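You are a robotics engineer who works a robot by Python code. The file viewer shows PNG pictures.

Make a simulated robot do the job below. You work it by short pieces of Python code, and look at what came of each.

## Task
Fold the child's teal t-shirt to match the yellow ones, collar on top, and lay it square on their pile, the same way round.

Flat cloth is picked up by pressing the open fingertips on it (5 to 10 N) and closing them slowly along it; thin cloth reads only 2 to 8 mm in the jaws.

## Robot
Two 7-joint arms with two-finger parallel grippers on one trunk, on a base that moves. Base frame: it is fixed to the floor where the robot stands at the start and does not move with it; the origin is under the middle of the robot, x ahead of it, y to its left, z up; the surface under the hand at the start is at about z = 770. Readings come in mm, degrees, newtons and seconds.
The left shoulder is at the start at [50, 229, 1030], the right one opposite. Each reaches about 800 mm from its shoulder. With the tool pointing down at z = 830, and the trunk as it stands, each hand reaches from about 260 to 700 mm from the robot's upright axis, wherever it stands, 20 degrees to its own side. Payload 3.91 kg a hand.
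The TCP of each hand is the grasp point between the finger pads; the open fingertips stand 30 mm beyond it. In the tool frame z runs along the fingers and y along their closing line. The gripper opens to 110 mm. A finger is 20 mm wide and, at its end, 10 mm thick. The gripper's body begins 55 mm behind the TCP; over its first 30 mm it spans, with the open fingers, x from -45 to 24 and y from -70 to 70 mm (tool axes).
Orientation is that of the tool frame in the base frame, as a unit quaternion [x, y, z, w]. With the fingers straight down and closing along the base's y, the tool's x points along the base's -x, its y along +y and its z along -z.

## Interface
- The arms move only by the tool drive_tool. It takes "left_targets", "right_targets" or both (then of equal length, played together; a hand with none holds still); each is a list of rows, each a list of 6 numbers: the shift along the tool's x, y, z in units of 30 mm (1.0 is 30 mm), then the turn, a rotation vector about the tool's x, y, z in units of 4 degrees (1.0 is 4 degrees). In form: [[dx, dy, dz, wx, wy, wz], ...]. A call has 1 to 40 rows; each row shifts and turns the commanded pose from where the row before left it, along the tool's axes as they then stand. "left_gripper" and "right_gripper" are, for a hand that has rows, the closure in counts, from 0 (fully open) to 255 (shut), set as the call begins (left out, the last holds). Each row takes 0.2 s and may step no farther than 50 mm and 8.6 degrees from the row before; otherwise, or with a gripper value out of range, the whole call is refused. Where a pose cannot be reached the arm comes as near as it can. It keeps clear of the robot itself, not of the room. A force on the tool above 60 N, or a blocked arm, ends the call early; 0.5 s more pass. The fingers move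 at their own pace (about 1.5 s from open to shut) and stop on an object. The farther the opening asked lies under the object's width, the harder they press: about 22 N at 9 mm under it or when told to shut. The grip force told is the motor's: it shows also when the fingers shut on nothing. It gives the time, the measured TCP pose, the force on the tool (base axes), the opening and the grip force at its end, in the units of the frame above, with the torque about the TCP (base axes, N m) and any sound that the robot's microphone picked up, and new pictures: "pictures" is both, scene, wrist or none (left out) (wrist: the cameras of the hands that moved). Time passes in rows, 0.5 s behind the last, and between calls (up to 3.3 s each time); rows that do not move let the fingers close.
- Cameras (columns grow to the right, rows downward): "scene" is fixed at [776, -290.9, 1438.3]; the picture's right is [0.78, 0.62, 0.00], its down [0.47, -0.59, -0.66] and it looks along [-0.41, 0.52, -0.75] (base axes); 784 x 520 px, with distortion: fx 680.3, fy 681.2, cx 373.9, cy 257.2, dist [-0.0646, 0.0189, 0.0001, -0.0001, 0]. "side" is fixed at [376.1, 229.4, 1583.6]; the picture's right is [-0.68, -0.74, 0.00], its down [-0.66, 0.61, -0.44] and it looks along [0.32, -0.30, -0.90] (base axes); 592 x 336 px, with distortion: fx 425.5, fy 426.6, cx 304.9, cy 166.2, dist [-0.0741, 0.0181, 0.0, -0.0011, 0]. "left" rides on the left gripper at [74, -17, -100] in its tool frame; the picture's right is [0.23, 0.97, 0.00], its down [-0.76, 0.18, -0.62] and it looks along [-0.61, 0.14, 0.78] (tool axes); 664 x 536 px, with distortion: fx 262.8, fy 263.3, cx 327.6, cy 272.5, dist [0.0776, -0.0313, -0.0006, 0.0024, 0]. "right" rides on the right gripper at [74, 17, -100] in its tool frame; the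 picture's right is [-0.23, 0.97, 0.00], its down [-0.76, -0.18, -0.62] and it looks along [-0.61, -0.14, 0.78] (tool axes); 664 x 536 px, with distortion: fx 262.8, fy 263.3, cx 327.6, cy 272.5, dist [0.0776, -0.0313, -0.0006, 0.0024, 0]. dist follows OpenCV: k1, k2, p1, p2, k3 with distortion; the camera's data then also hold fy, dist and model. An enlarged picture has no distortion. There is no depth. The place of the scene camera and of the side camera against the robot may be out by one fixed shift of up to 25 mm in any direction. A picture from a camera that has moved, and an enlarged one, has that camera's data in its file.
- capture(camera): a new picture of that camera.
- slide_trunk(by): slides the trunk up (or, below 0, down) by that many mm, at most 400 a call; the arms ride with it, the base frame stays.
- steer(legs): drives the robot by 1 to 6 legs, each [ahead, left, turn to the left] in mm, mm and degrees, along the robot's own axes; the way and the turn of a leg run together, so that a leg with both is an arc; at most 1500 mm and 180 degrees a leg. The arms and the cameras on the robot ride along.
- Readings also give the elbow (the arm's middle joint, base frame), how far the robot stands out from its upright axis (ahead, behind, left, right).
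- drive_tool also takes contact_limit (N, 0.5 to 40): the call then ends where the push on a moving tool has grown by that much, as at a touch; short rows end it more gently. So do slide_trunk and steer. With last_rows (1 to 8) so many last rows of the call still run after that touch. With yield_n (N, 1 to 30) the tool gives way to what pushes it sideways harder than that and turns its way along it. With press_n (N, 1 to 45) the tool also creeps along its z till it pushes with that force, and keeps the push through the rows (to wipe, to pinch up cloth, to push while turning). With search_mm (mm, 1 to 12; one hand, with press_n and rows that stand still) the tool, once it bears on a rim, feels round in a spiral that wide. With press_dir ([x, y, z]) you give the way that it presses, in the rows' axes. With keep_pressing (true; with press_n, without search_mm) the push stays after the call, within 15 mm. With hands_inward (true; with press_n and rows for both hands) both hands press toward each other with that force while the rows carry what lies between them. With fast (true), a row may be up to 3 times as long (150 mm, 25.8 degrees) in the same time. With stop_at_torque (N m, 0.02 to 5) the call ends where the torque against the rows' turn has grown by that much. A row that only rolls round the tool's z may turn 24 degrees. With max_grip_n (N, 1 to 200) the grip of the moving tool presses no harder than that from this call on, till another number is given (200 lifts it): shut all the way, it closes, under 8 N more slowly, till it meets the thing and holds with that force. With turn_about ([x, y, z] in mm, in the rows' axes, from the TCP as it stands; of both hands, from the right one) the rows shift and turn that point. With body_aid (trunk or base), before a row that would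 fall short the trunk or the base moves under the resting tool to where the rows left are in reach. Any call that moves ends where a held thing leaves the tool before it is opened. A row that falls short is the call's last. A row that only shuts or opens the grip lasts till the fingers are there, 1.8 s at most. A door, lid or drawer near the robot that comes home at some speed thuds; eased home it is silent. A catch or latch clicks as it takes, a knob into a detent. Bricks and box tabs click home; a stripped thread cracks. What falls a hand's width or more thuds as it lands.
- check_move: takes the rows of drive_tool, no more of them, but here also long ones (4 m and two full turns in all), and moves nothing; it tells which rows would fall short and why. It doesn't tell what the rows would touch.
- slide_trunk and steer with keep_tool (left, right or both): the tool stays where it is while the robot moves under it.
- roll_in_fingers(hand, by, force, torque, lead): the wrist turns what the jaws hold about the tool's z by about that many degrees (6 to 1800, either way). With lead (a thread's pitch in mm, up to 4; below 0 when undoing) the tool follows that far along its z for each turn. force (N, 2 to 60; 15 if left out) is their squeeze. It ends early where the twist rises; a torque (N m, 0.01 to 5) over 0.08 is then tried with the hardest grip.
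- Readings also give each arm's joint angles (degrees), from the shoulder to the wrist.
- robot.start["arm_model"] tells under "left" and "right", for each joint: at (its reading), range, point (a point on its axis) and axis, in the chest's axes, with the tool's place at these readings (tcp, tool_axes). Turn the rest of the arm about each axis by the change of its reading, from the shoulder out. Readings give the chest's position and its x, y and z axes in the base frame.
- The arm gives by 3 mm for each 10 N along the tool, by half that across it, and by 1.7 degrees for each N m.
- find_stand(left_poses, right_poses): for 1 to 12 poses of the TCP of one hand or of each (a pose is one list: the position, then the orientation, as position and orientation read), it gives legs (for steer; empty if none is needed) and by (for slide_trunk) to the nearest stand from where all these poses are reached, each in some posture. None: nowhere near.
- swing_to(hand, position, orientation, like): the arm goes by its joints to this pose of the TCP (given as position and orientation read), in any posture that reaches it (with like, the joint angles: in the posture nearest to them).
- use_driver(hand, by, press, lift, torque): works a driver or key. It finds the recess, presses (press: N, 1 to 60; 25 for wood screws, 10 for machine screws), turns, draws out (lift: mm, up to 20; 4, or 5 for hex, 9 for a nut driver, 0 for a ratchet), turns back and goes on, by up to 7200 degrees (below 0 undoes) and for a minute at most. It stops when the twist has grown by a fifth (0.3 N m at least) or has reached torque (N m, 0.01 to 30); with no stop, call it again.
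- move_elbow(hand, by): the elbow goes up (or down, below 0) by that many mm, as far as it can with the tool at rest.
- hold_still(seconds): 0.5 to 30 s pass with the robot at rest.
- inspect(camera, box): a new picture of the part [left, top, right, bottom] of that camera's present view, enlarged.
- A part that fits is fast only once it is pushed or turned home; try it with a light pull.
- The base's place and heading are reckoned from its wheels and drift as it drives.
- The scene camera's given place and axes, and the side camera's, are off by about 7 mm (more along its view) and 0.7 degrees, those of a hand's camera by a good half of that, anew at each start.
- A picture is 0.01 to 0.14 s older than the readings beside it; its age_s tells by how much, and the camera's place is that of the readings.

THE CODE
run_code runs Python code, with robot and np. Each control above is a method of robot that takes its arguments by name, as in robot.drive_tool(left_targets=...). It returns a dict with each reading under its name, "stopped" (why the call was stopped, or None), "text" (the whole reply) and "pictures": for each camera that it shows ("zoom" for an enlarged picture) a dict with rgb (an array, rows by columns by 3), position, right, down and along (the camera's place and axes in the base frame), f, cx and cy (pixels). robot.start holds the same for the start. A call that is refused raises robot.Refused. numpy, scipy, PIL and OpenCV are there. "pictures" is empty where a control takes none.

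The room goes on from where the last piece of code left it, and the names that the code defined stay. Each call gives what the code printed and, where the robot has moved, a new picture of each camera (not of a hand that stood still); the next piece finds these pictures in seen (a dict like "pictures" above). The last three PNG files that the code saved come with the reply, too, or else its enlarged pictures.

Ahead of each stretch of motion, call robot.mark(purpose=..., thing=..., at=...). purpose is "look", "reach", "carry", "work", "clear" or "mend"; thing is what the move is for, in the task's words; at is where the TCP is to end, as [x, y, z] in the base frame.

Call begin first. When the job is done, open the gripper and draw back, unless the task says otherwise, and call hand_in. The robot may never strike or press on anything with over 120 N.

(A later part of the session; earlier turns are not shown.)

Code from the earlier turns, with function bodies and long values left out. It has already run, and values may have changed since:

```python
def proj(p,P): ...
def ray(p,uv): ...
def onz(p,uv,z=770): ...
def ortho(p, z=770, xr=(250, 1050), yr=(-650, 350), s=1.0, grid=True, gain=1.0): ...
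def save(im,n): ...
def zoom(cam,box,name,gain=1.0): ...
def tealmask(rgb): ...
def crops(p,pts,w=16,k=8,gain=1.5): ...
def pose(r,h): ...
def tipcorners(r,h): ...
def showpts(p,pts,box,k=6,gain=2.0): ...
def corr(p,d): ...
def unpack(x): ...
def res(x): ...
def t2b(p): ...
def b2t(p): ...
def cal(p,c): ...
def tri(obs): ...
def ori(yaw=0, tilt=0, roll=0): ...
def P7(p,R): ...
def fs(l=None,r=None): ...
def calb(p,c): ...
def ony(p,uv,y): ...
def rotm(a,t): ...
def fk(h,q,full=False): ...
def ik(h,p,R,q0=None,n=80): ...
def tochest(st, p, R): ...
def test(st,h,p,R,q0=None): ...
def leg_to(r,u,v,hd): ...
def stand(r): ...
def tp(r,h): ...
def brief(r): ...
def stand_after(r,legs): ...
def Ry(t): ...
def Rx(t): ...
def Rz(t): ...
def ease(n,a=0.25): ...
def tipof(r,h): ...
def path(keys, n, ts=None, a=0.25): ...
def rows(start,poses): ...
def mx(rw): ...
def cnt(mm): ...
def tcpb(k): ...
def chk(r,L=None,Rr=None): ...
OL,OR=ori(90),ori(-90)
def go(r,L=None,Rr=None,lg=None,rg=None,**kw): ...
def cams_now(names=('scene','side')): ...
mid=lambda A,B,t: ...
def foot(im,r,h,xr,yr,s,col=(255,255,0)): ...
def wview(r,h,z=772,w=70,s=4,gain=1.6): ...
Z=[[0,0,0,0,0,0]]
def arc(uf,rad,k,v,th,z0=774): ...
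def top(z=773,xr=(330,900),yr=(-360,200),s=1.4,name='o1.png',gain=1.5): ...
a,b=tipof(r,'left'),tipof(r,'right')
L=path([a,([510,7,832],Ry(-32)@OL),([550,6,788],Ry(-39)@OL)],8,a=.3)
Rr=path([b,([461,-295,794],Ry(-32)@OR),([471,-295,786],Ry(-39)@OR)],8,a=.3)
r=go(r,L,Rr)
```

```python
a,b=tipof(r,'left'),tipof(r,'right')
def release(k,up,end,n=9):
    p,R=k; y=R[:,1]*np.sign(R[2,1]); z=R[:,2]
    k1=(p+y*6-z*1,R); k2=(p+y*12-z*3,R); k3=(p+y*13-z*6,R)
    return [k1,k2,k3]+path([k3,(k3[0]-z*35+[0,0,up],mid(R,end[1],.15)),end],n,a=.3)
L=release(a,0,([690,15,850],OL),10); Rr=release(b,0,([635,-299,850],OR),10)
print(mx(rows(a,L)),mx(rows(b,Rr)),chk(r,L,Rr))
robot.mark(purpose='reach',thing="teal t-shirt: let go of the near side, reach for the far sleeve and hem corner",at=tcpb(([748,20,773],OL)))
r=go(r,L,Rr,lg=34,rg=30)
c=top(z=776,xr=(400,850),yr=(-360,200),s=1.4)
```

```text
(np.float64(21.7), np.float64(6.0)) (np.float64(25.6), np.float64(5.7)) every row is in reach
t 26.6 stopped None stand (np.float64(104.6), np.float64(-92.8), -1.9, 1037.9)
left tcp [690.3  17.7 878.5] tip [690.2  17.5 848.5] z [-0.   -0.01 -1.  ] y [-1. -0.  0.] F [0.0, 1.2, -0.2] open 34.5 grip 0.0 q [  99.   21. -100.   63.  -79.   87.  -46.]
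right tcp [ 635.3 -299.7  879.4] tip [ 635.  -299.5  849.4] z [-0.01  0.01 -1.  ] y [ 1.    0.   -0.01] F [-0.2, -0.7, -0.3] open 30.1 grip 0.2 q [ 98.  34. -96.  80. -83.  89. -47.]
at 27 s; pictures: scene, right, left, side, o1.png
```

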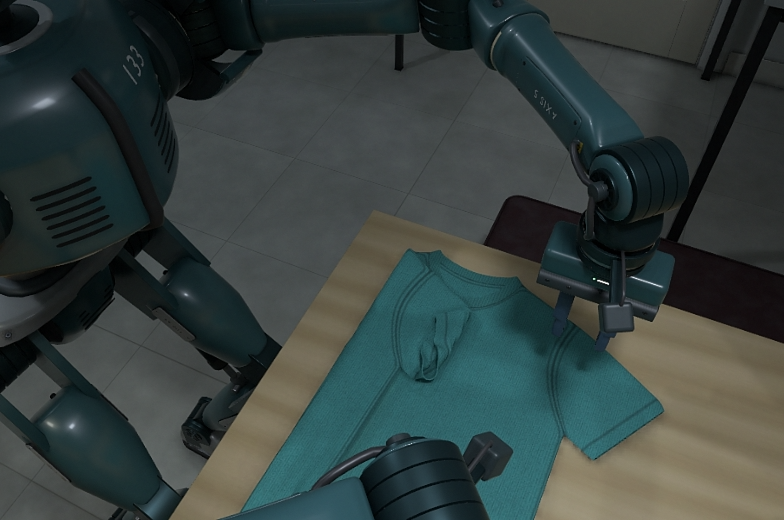

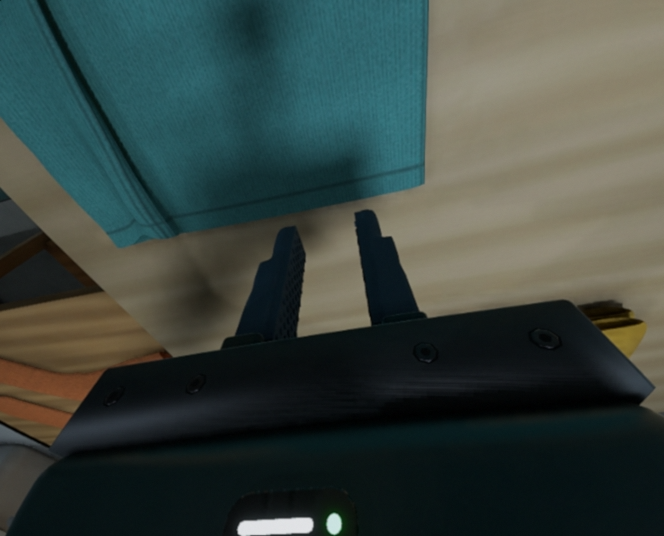

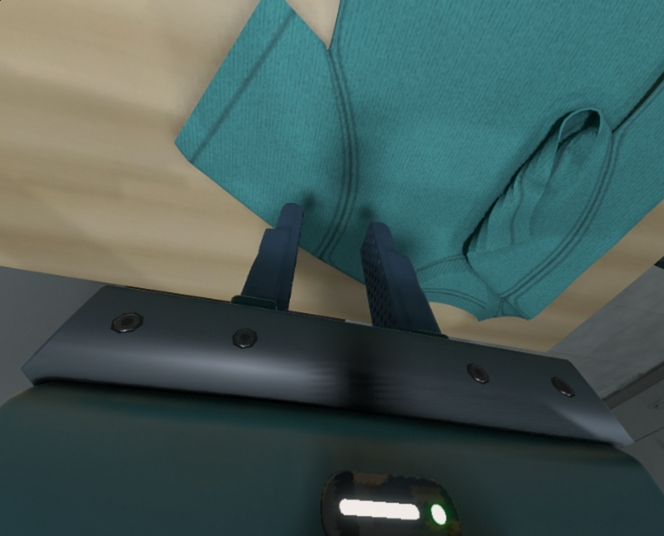

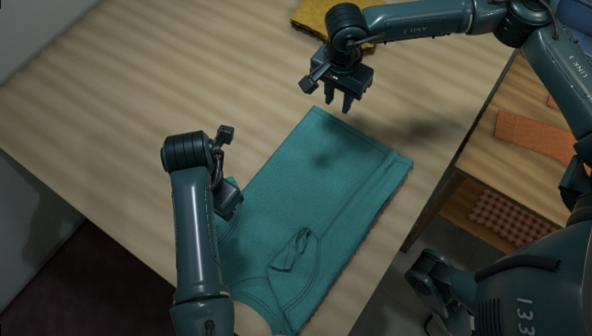

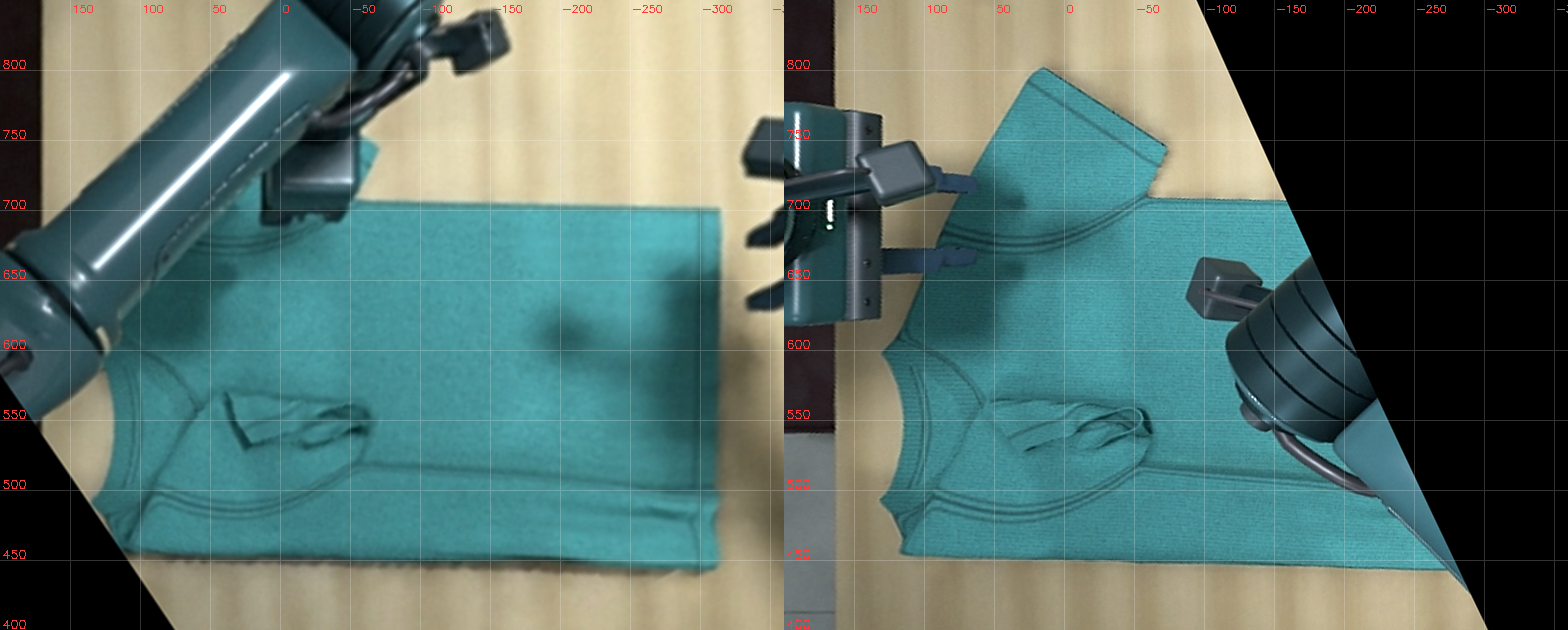

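```python
za=zoom('scene',[380,285,500,400],'z1.png',1.9); zb=zoom('right',[40,100,220,270],'z2.png',1.9); zc=zoom('left',[440,80,650,330],'z3.png',1.3)
```

```text
at 27 s; pictures: z1.png, z2.png, z3.png
```

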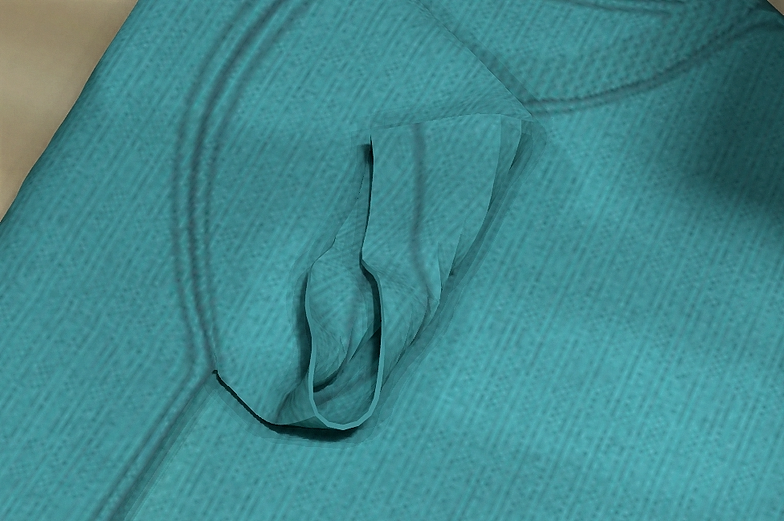

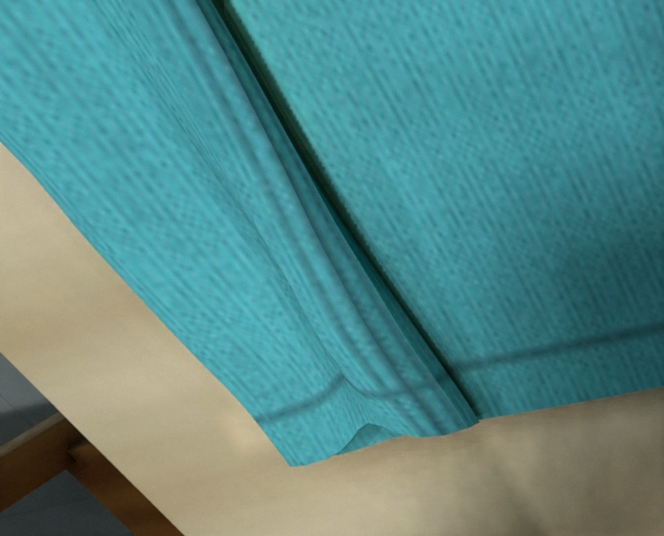

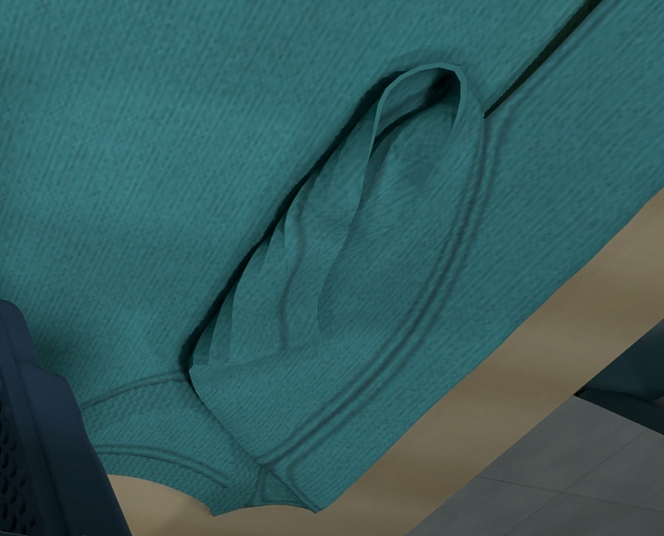

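```python
A,Cc=cal(za,'scene'),cal(zc,'left')
for n,p,q in [('armpit',(215,372),(485,118)),('loop end',(343,427),(443,65)),('cuff tip',(372,135),(320,345)),('crease end',(530,120),(188,368))]:
    P,e=tri([(A,p),(Cc,q)]); print(n,P.round(1),e)
zs=cal(zoom('side',[255,215,335,285],'z1.png',1.9),'side')
save(np.hstack([ortho(A,779,(490,610),(-80,70),4.5,gain=1.9),ortho(zs,779,(490,610),(-80,70),4.5,gain=1.9)]),'z2.png')
```

```text
armpit [520.1 -55.3 779.6] [array([-0.7, -3.2]), array([-0.8, -2.6])]
loop end [557.  -63.7 793.4] [array([-2.3, -7.2]), array([-2.4, -6.2])]
cuff tip [531.6  19.4 796.3] [array([ 0.3, -8.7]), array([-0.7, -6.2])]
crease end [566.7  44.2 790.1] [array([ 0.1, -3.2]), array([-0.2, -2.2])]
at 27 s; pictures: z1.png, z2.png
```

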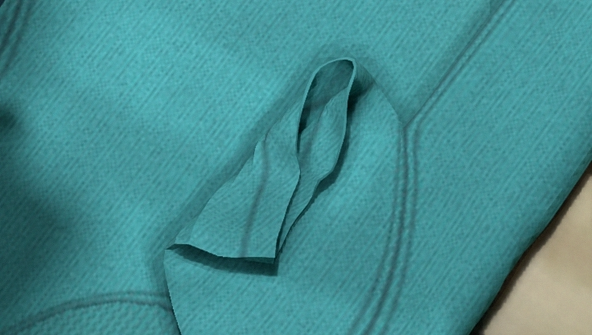

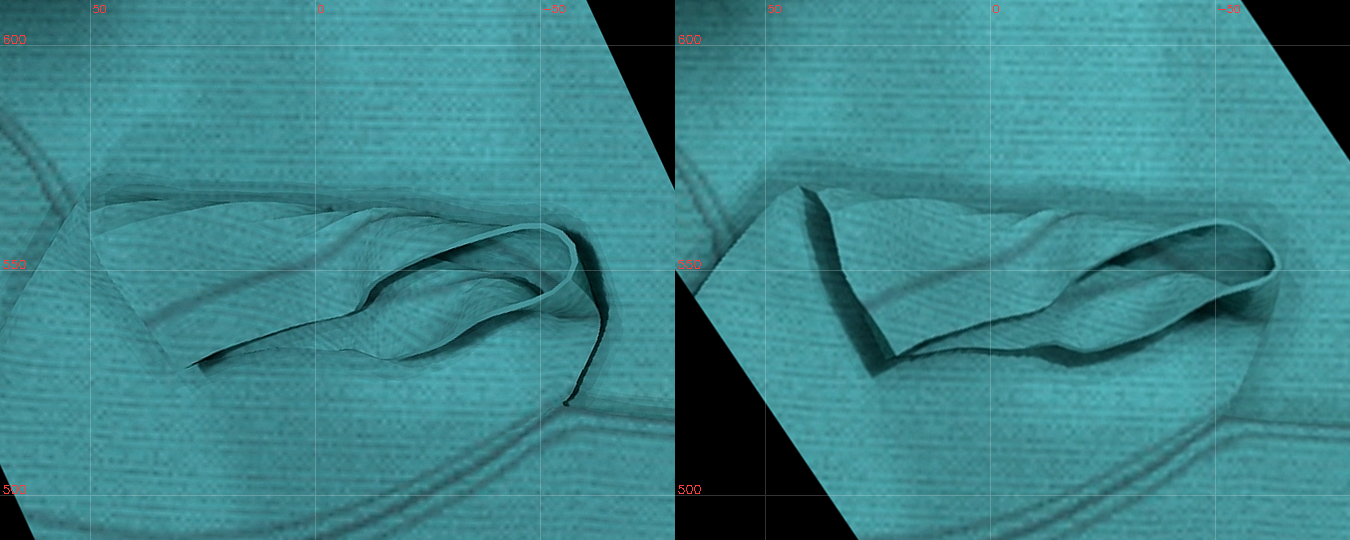

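```python
for u in (735,742,748,755):
    print(u,chk(r,[([u,22,800],OL),([u,22,772],OL)])[:130])
def emu(r,hd,keys,dz=0,du=0,dv=0):
    u0,v0,h0,_=stand(r); A=Rz(h0-hd); o=np.array([u0,v0,0])
    return [(A@(np.array(p,float)-o-[du,dv,dz])+o,A@R) for p,R in keys]
F0,F180L,F180R=ori(0),ori(179),ori(-179)
import re
def short(t): return re.sub(r'; (no clear|it does|with body|another|a ).*?\)',')',t)[:330]
for hd in (-2,3,8,15):
    Lk=[([610,200,900],OL),([610,97,830],F180L),([610,97,778],F180L)]
    Rk=[([470,-150,850],ori(-30)),([470,97,830],F0),([470,97,778],F0)]
    print('R-near',hd,short(chk(r,emu(r,hd,Lk),emu(r,hd,Rk))))
for hd in (3,8,15,25):
    Lk=[([500,200,900],ori(45)),([470,97,830],F0),([470,97,778],F0)]
    Rk=[([610,-150,850],OR),([610,97,830],F180R),([610,97,778],F180R)]
    print('L-near',hd,short(chk(r,emu(r,hd,Lk),emu(r,hd,Rk))))
```

```text
735 every row is in reach
742 every row is in reach
748 every row is in reach
755 every row is in reach
R-near -2 every row is in reach
R-near 3 every row is in reach
R-near 8 every row is in reach
R-near 15 every row is in reach
L-near 3 right hand would fall short: row 2, 3 (row 2: joint 2 at its end (1 is at the shoulder); short by 15.0 mm and 5.0 degrees)
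L-near 8 every row is in reach
L-near 15 every row is in reach
L-near 25 every row is in reach
at 27 s; pictures: scene, side
```

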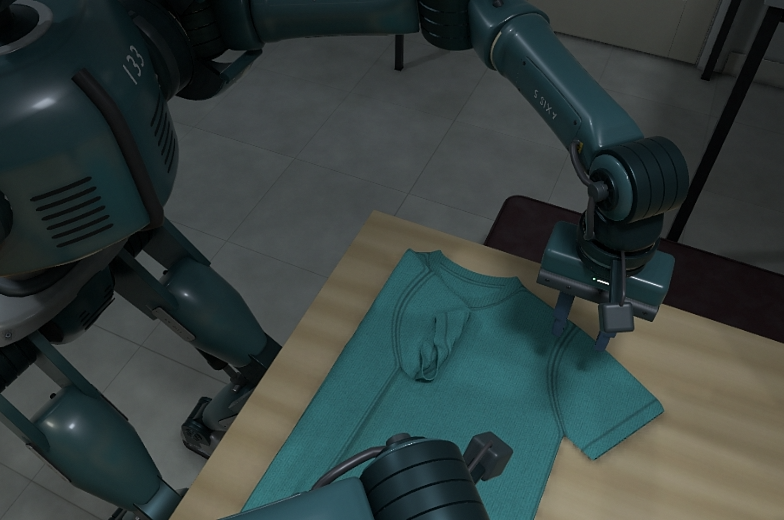

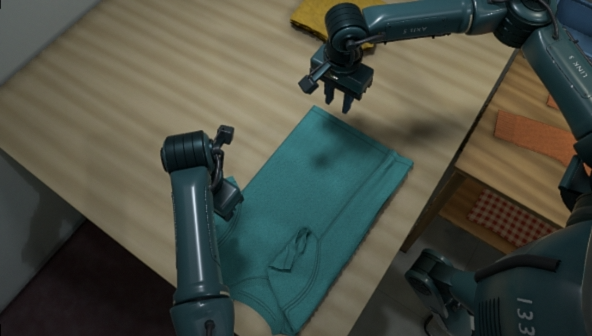

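```python
a,b=tipof(r,'left'),tipof(r,'right')
L=path([a,([540,6,835],OL),([492,5,806],OL),([491,5,788],OL)],8,a=.3)
L+=path([L[-1],([510,5,785.5],OL),([590,2,784.5],OL),([660,10,800],OL),([752,20,787],OL)],16,ts=[0,.13,.58,.75,1],a=.2)
Rr=path([b,([675,-300,815],OR),([681,-300,786],OR)],24,a=.3)
print(mx(rows(a,L)),mx(rows(b,Rr)),chk(r,L,Rr))
robot.mark(purpose='work',thing="teal t-shirt: smooth the near cuff flat on the way to the far sleeve",at=tcpb(L[-1]))
r=go(r,L,Rr)
c=top(z=776,xr=(400,850),yr=(-360,200),s=1.4)
save(np.hstack([wview(r,'left',773),wview(r,'right',773)]),'o2.png')
```

```text
(np.float64(43.4), np.float64(0.1)) (np.float64(5.3), np.float64(0.1)) every row is in reach
t 31.9 stopped None stand (np.float64(104.6), np.float64(-92.8), -1.9, 1033.6)
left tcp [750.2  19.9 817.1] tip [750.2  19.9 787.1] z [-0.  0. -1.] y [-1. -0.  0.] F [-0.8, 0.3, 1.5] open 34.5 grip 0.1 q [  90.    6. -100.   30.  -82.   86.  -64.]
right tcp [ 682.  -298.7  814.5] tip [ 682.1 -298.9  784.5] z [ 0.   -0.01 -1.  ] y [ 1. -0.  0.] F [0.6, -0.6, -0.7] open 30.1 grip 0.0 q [ 91.  27. -98.  66. -86.  84. -54.]
at 32 s; pictures: scene, right, left, side, o1.png, o2.png
```

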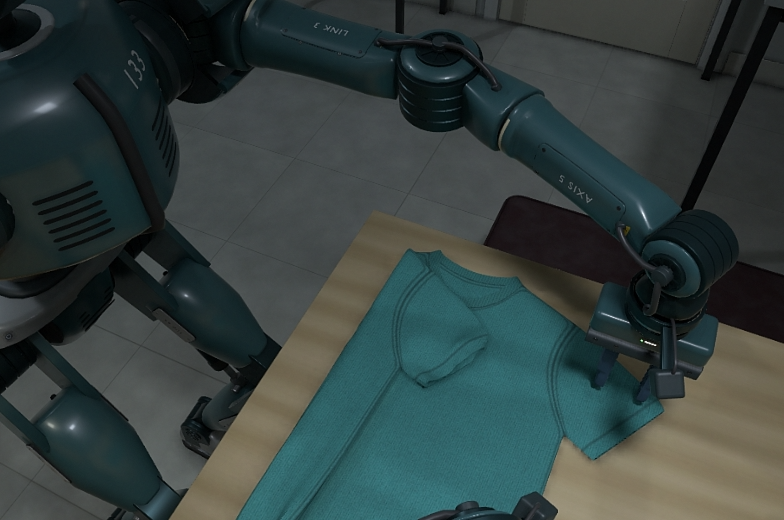

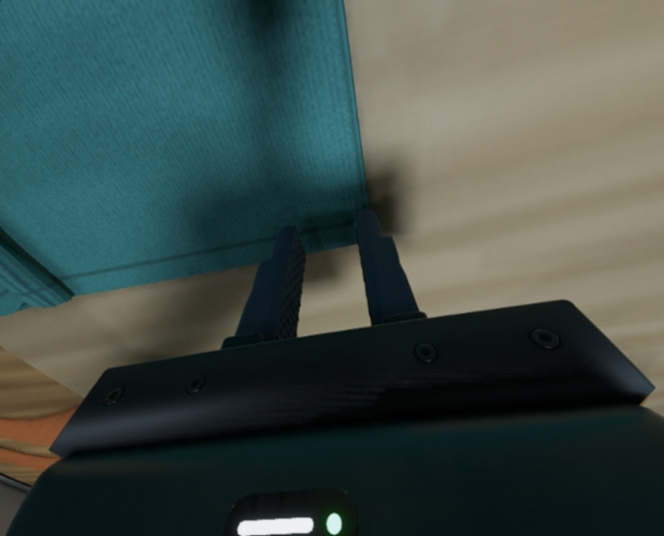

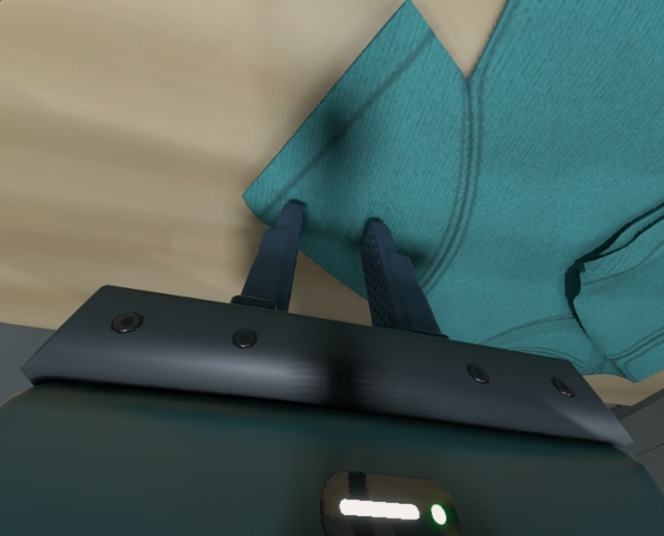

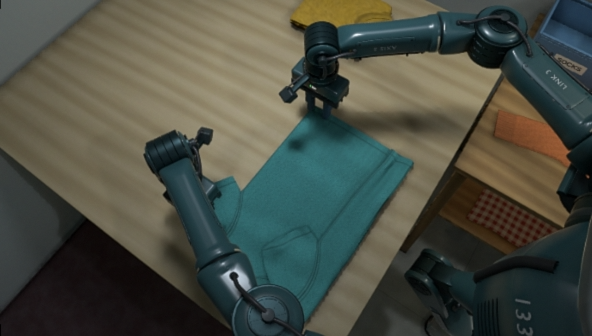

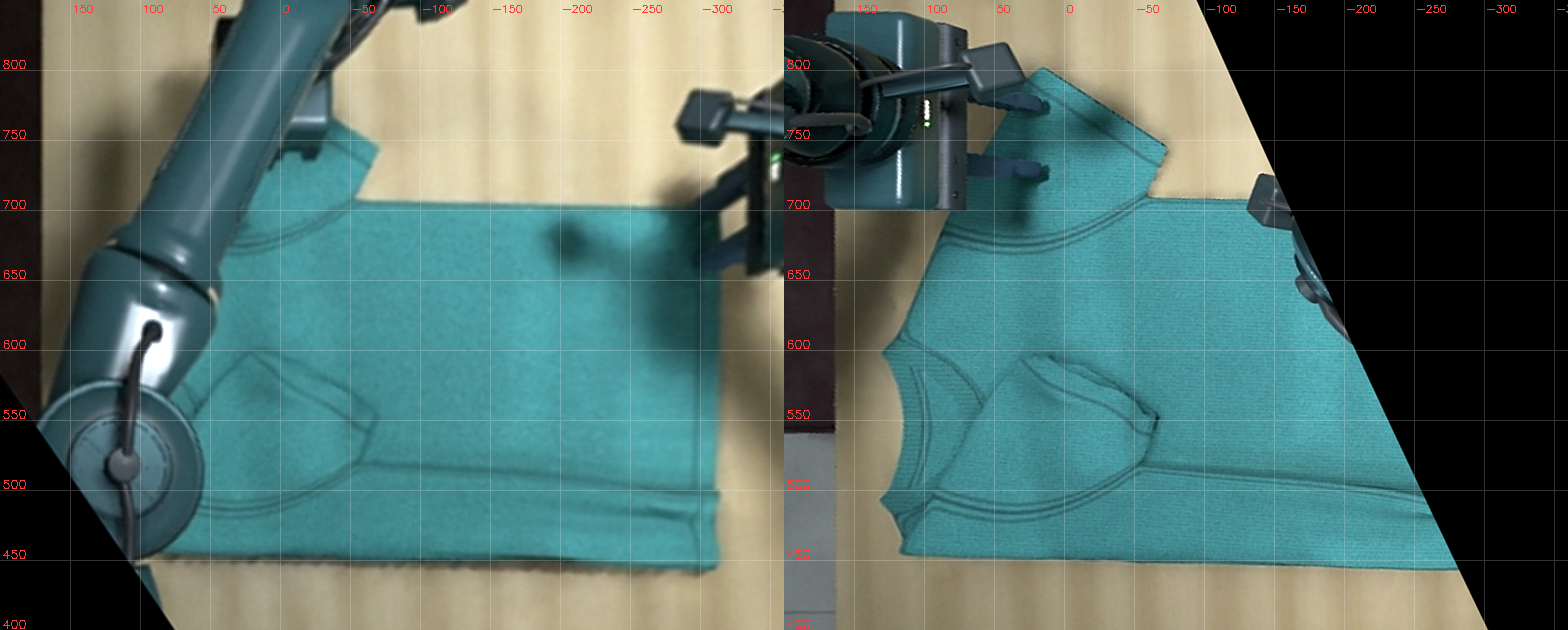

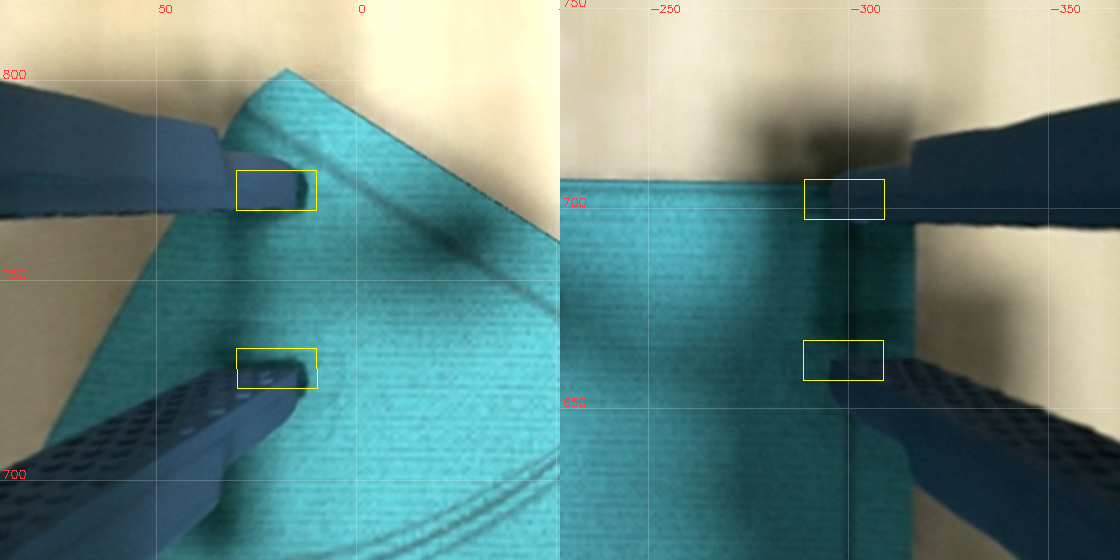

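```python
L=[([752,20,780],OL),([752.5,20,776],OL)]+[([752.5,20,776],OL)]*4
Rr=[([683,-300,779],OR),([683.5,-301,776],OR)]+[([683.5,-301,776],OR)]*4
robot.mark(purpose='reach',thing="teal t-shirt, far sleeve and hem corner",at=tcpb(([752,20,773],OL)))
r=go(r,L,Rr,press_n=7); print(r['left_mean force'],r['right_mean force'])
Rpre=r
if min(r['left_mean force'][2],r['right_mean force'][2])>4:
    r=robot.drive_tool(left_targets=Z*6,right_targets=Z*6,left_gripper=255,right_gripper=255,press_n=7,max_grip_n=22); brief(r)
c=top(z=776,xr=(400,850),yr=(-360,200),s=1.4)
```

```text
t 33.5 stopped None stand (np.float64(104.6), np.float64(-92.8), -1.9, 1032.7)
left tcp [753.5  19.6 802.5] tip [753.5  19.6 772.5] z [ 0.  0. -1.] y [-1. -0.  0.] F [-1.8, -0.8, 7.1] open 34.5 grip 0.0 q [  88.    4. -100.   27.  -82.   84.  -66.]
right tcp [ 682.5 -301.1  803.1] tip [ 682.5 -301.   773.1] z [ 0.    0.01 -1.  ] y [1.   0.01 0.  ] F [0.8, 2.2, 6.6] open 29.7 grip 0.0 q [ 90.  27. -98.  64. -86.  82. -55.]
[-1.03, -0.83, 6.97] [-0.6, 0.8, 6.65]
t 36.1 stopped None stand (np.float64(104.6), np.float64(-92.8), -1.9, 1032.7)
left tcp [753.7  19.8 802.6] tip [753.7  19.8 772.6] z [ 0.  0. -1.] y [-1. -0. -0.] F [-0.8, 0.1, 8.1] open 3.3 grip 22.0 q [  88.    4. -100.   27.  -82.   84.  -65.]
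right tcp [ 682.8 -301.   803.2] tip [ 682.8 -300.9  773.2] z [-0.  0. -1.] y [ 1.    0.01 -0.  ] F [-1.7, 0.7, 6.0] open 4.1 grip 22.2 q [ 90.  27. -98.  64. -86.  82. -56.]
at 36 s; pictures: scene, right, left, side, o1.png
```

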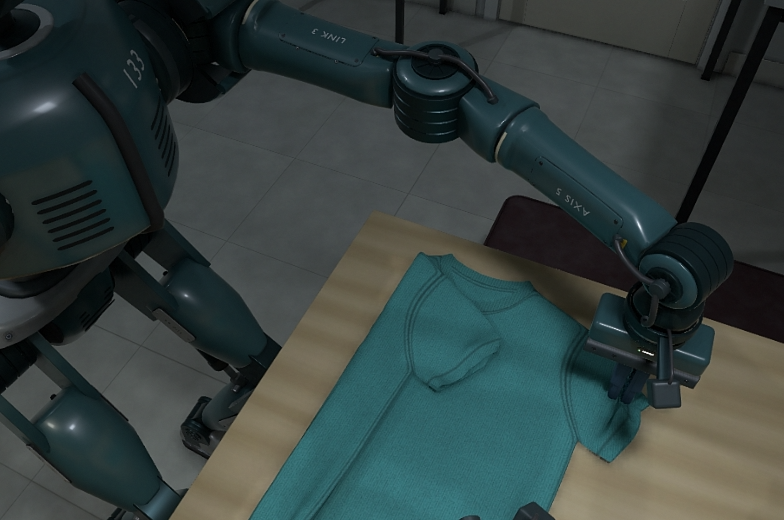

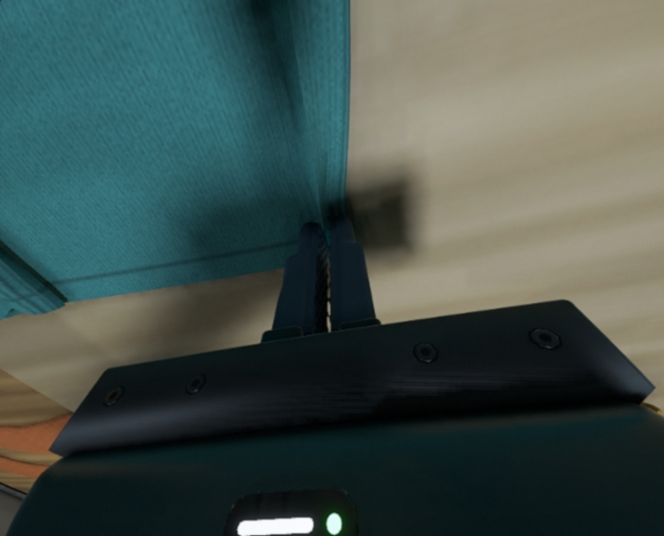

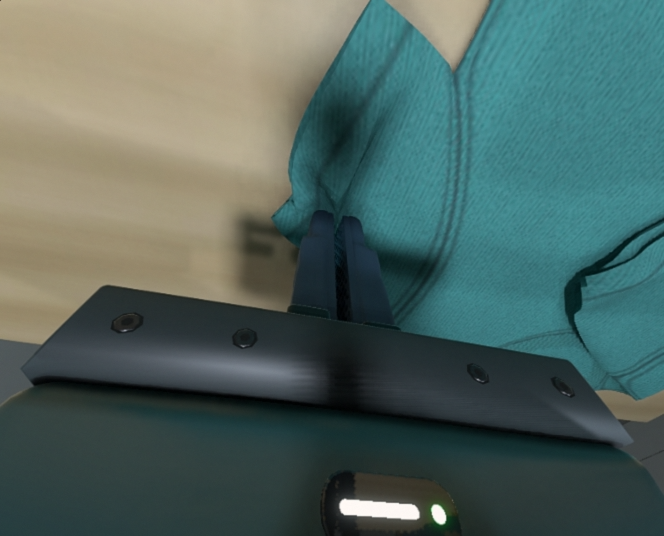

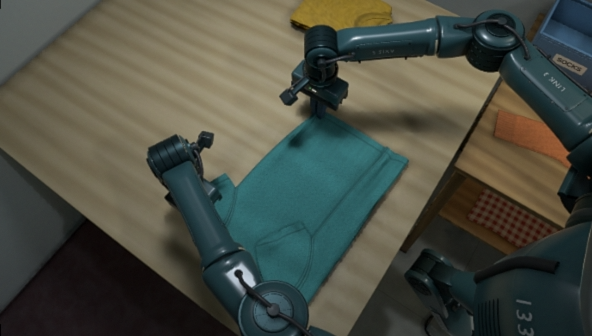

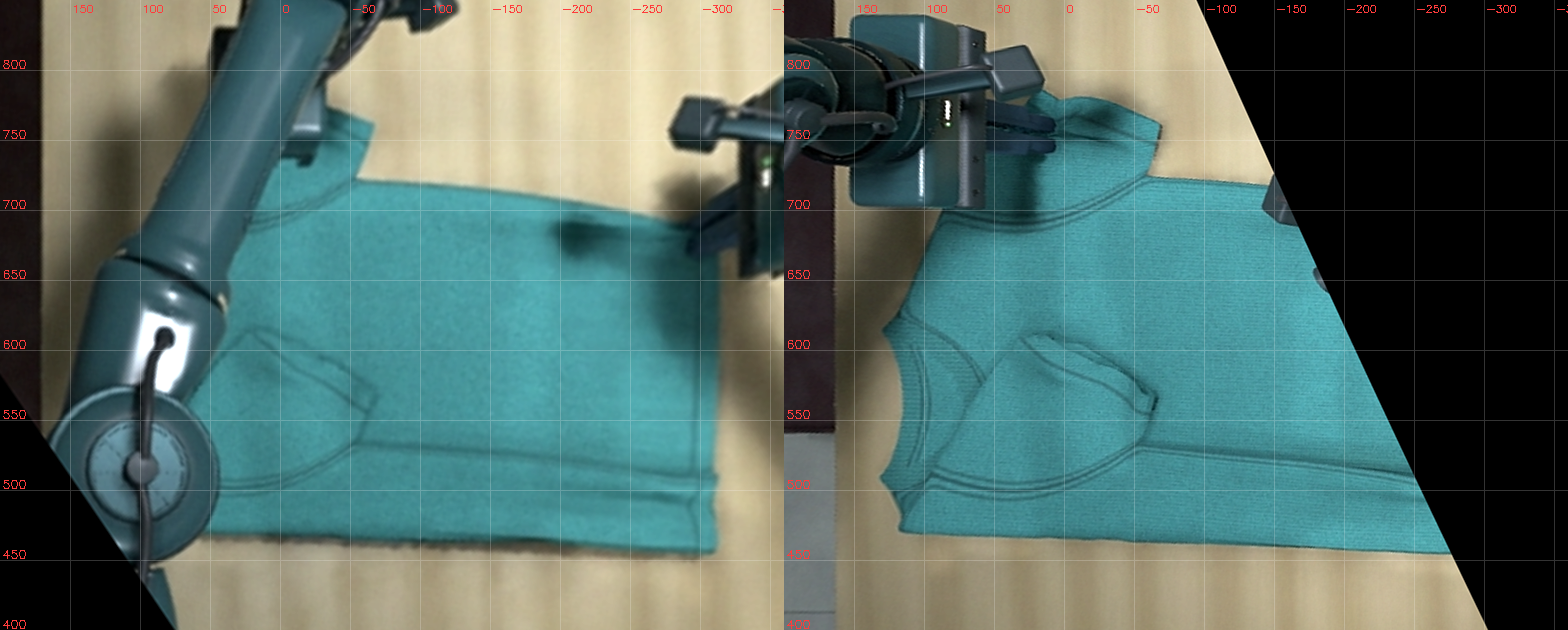

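```python
a,b=tipof(r,'left'),tipof(r,'right')
L=path([a,([735,20.5,805],Ry(5)@OL),([700,21.5,838],Ry(12)@OL),([654,23,855],Ry(21)@OL),([600,25,838],Ry(31)@OL),([565,26,796],Ry(39)@OL)],16,ts=[0,.16,.35,.55,.78,1],a=.25)
Rr=path([b,([677,-300.7,786],Ry(5)@OR),([662,-300,799],Ry(12)@OR),([643,-299.5,806],Ry(21)@OR),([621,-299,801],Ry(31)@OR),([607,-298.5,788],Ry(39)@OR)],16,ts=[0,.16,.35,.55,.78,1],a=.25)
print(mx(rows(a,L)),mx(rows(b,Rr)),chk(r,L,Rr))
robot.mark(purpose='work',thing="teal t-shirt: fold the far side in",at=tcpb(L[-1]))
r=go(r,L,Rr)
c=top(z=778,xr=(400,750),yr=(-360,200),s=1.4)
```

```text
(np.float64(23.2), np.float64(3.7)) (np.float64(10.4), np.float64(3.7)) every row is in reach
t 39.8 stopped None stand (np.float64(104.6), np.float64(-92.8), -1.9, 1030.9)
left tcp [546.3  25.3 815.8] tip [565.   25.2 792.4] z [ 0.63 -0.   -0.78] y [-0.78  0.   -0.63] F [-0.2, -0.7, 0.7] open 3.3 grip 21.9 q [  98.   41. -113.  131. -137.   78.   13.]
right tcp [ 587.1 -298.1  805.2] tip [ 606.  -298.1  781.9] z [ 0.63 -0.   -0.78] y [0.78 0.   0.63] F [0.1, 0.8, -0.4] open 3.9 grip 21.9 q [  90.   52. -106.  122. -138.   67.   -8.]
at 40 s; pictures: scene, right, left, side, o1.png
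```

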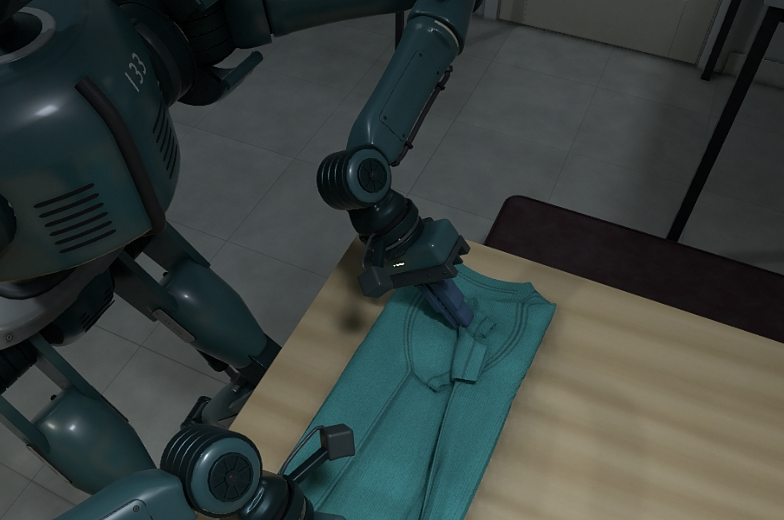

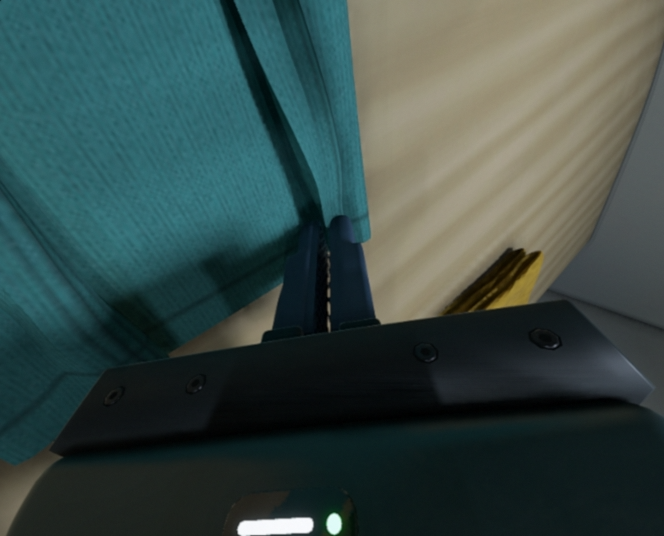

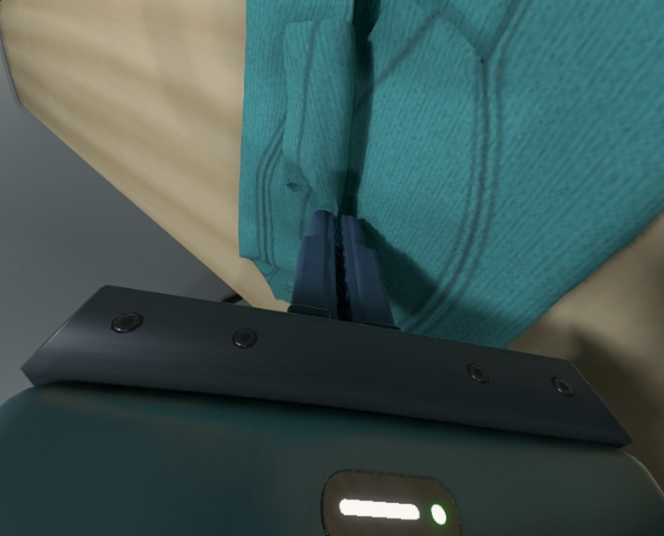

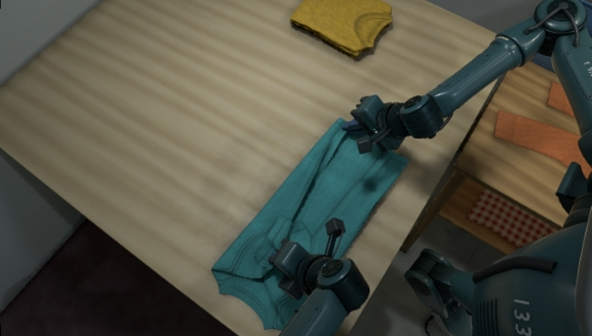

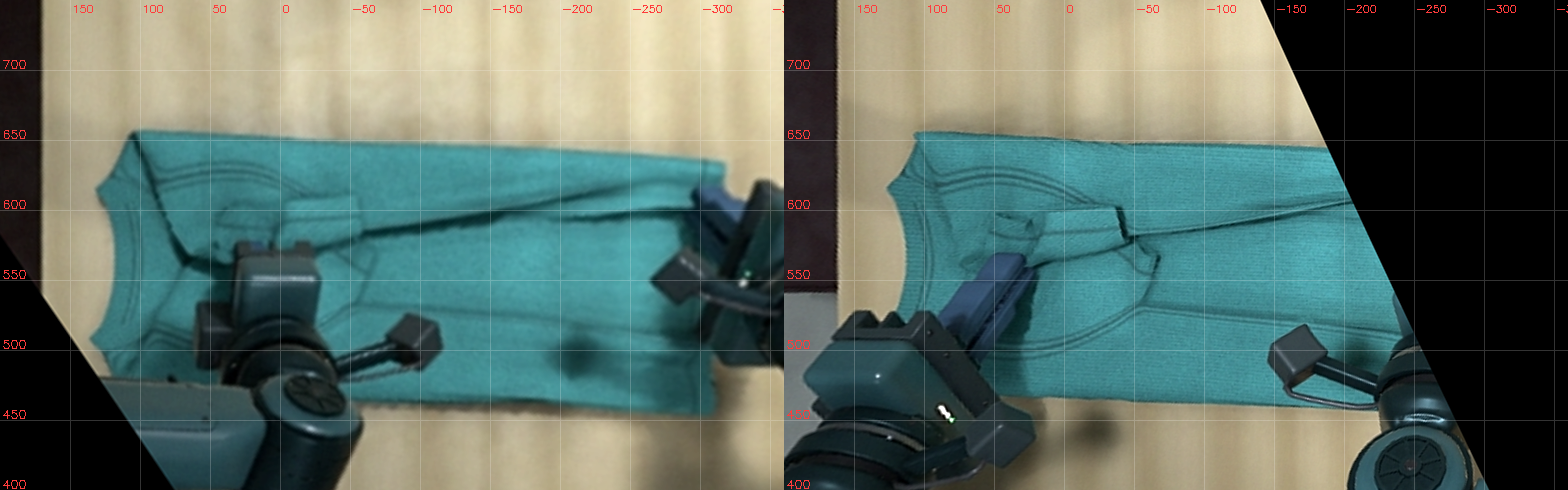

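```python
a,b=tipof(r,'left'),tipof(r,'right')
def release2(k,keys,n):
    p,R=k; y=R[:,1]*np.sign(R[2,1]); z=R[:,2]
    k1=(p+y*7-z*1,R); k2=(p+y*13-z*3,R); k3=(p+y*14-z*6,R)
    return [k1,k2,k3]+path([k3,(k3[0]-z*32,mid(R,keys[0][1],.2))]+keys,n,a=.3)
L=release2(a,[([590,18,840],Ry(15)@OL),([655,8,822],OL)],12); Rr=release2(b,[([560,-280,850],OR)],12)
print(mx(rows(a,L)),mx(rows(b,Rr)),chk(r,L,Rr))
robot.mark(purpose='clear',thing="teal t-shirt, far side",at=tcpb(L[-1]))
r=go(r,L,Rr,lg=32,rg=32)
c=top(z=780,xr=(400,750),yr=(-360,200),s=1.4)
za=zoom('scene',[400,280,560,420],'z1.png',1.9); zb=zoom('side',[290,100,420,200],'z2.png',1.7)
```

```text
(np.float64(24.7), np.float64(8.0)) (np.float64(9.2), np.float64(6.2)) every row is in reach
t 43.1 stopped None stand (np.float64(104.6), np.float64(-92.8), -1.9, 1031.4)
left tcp [655.8   8.9 850.2] tip [656.    9.  820.2] z [ 0.01  0.   -1.  ] y [-1.    0.   -0.01] F [0.4, 0.2, 0.0] open 32.2 grip 0.0 q [  98.   25. -101.   76.  -82.   84.  -38.]
right tcp [ 562.2 -279.4  880.3] tip [ 562.2 -279.3  850.3] z [-0.  0. -1.] y [ 1. -0. -0.] F [0.4, 0.4, 0.8] open 31.8 grip 0.1 q [100.  41. -96. 101. -83.  89. -32.]
at 43 s; pictures: scene, right, left, side, o1.png, z1.png, z2.png
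```

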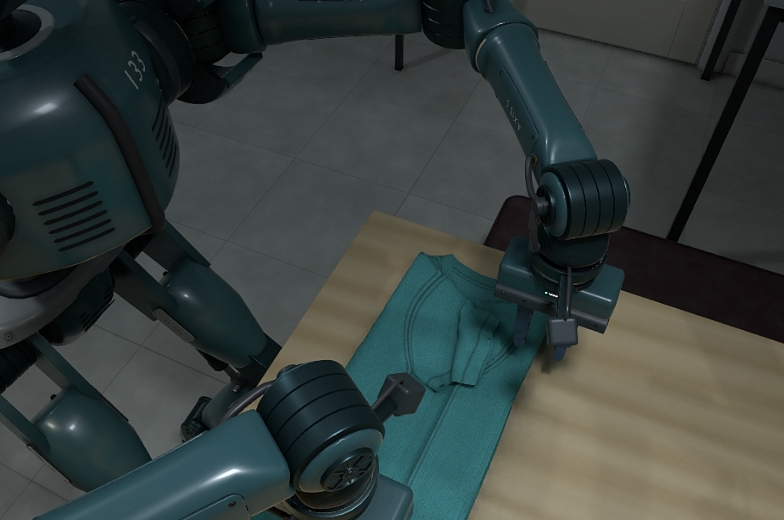

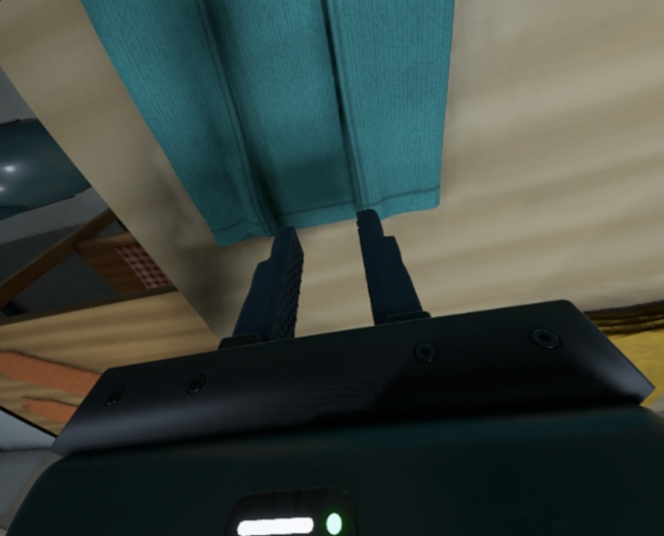

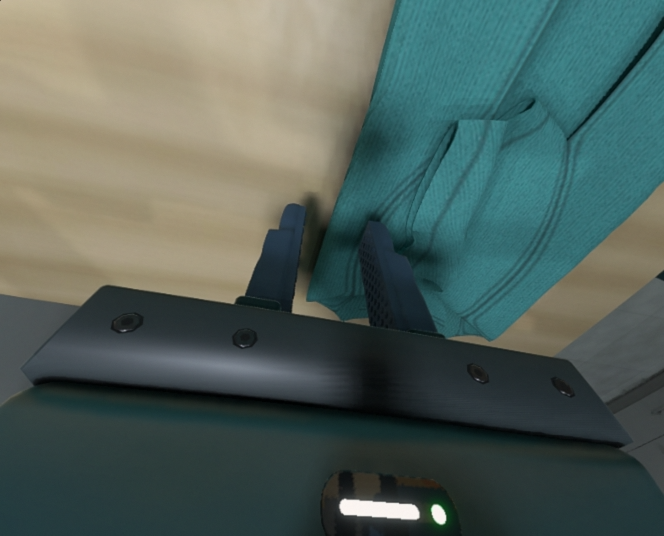

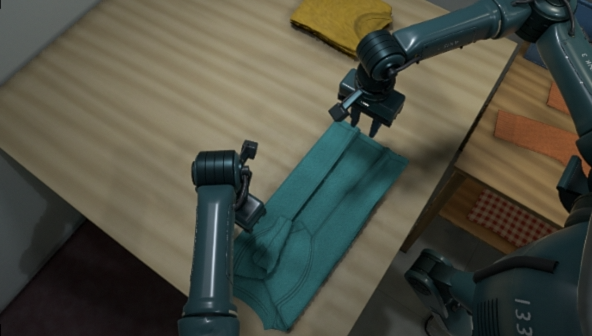

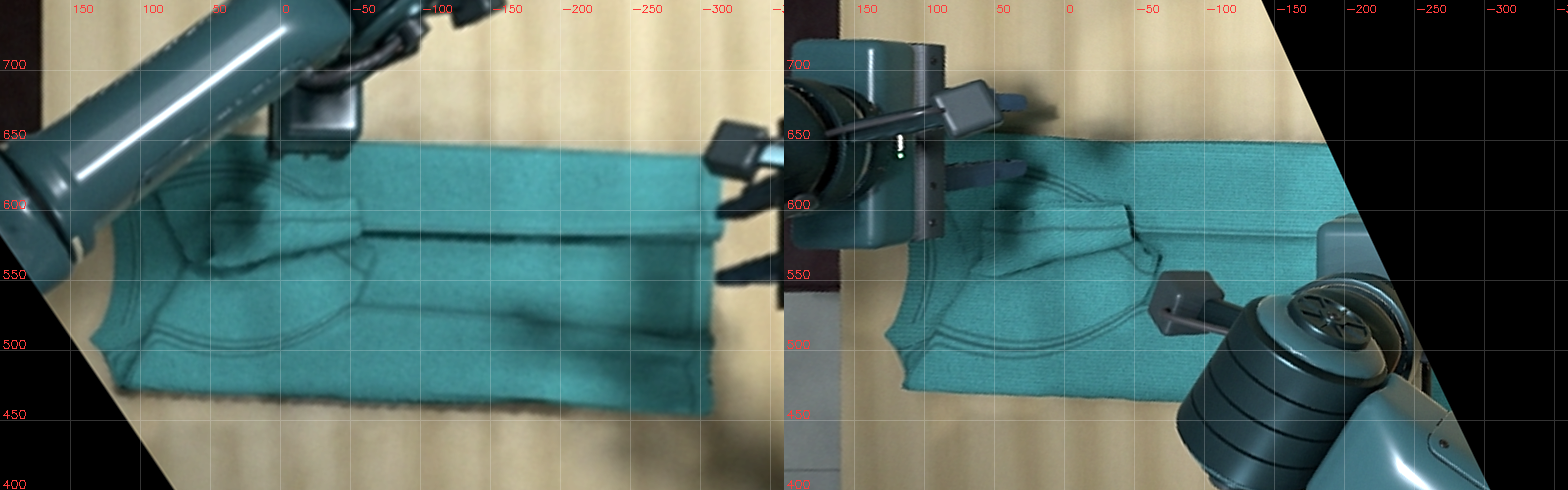

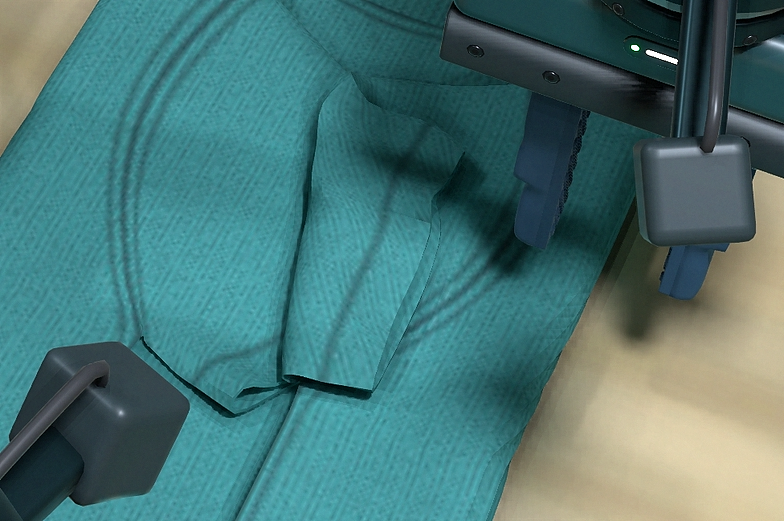

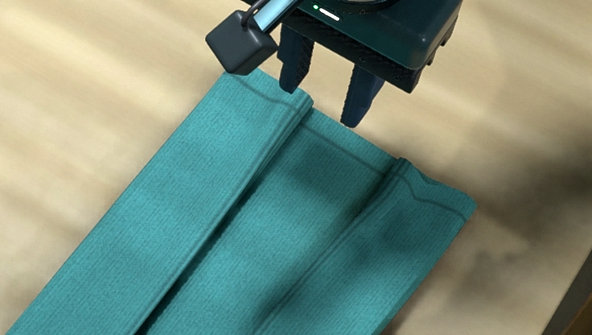

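```python
zc=zoom('left',[370,80,580,330],'z3.png',1.3)
zs=zoom('side',[235,200,325,290],'z2.png',2.0)
A,Cc,B=cal(za,'scene'),cal(zc,'left'),cal(zs,'side')
save(np.hstack([ortho(k,785,(520,660),(-80,80),3.3,gain=g) for k,g in((A,1.9),(B,1.9),(Cc,1.3))]),'z1.png')
```

```text
at 43 s; pictures: z3.png, z2.png, z1.png
```

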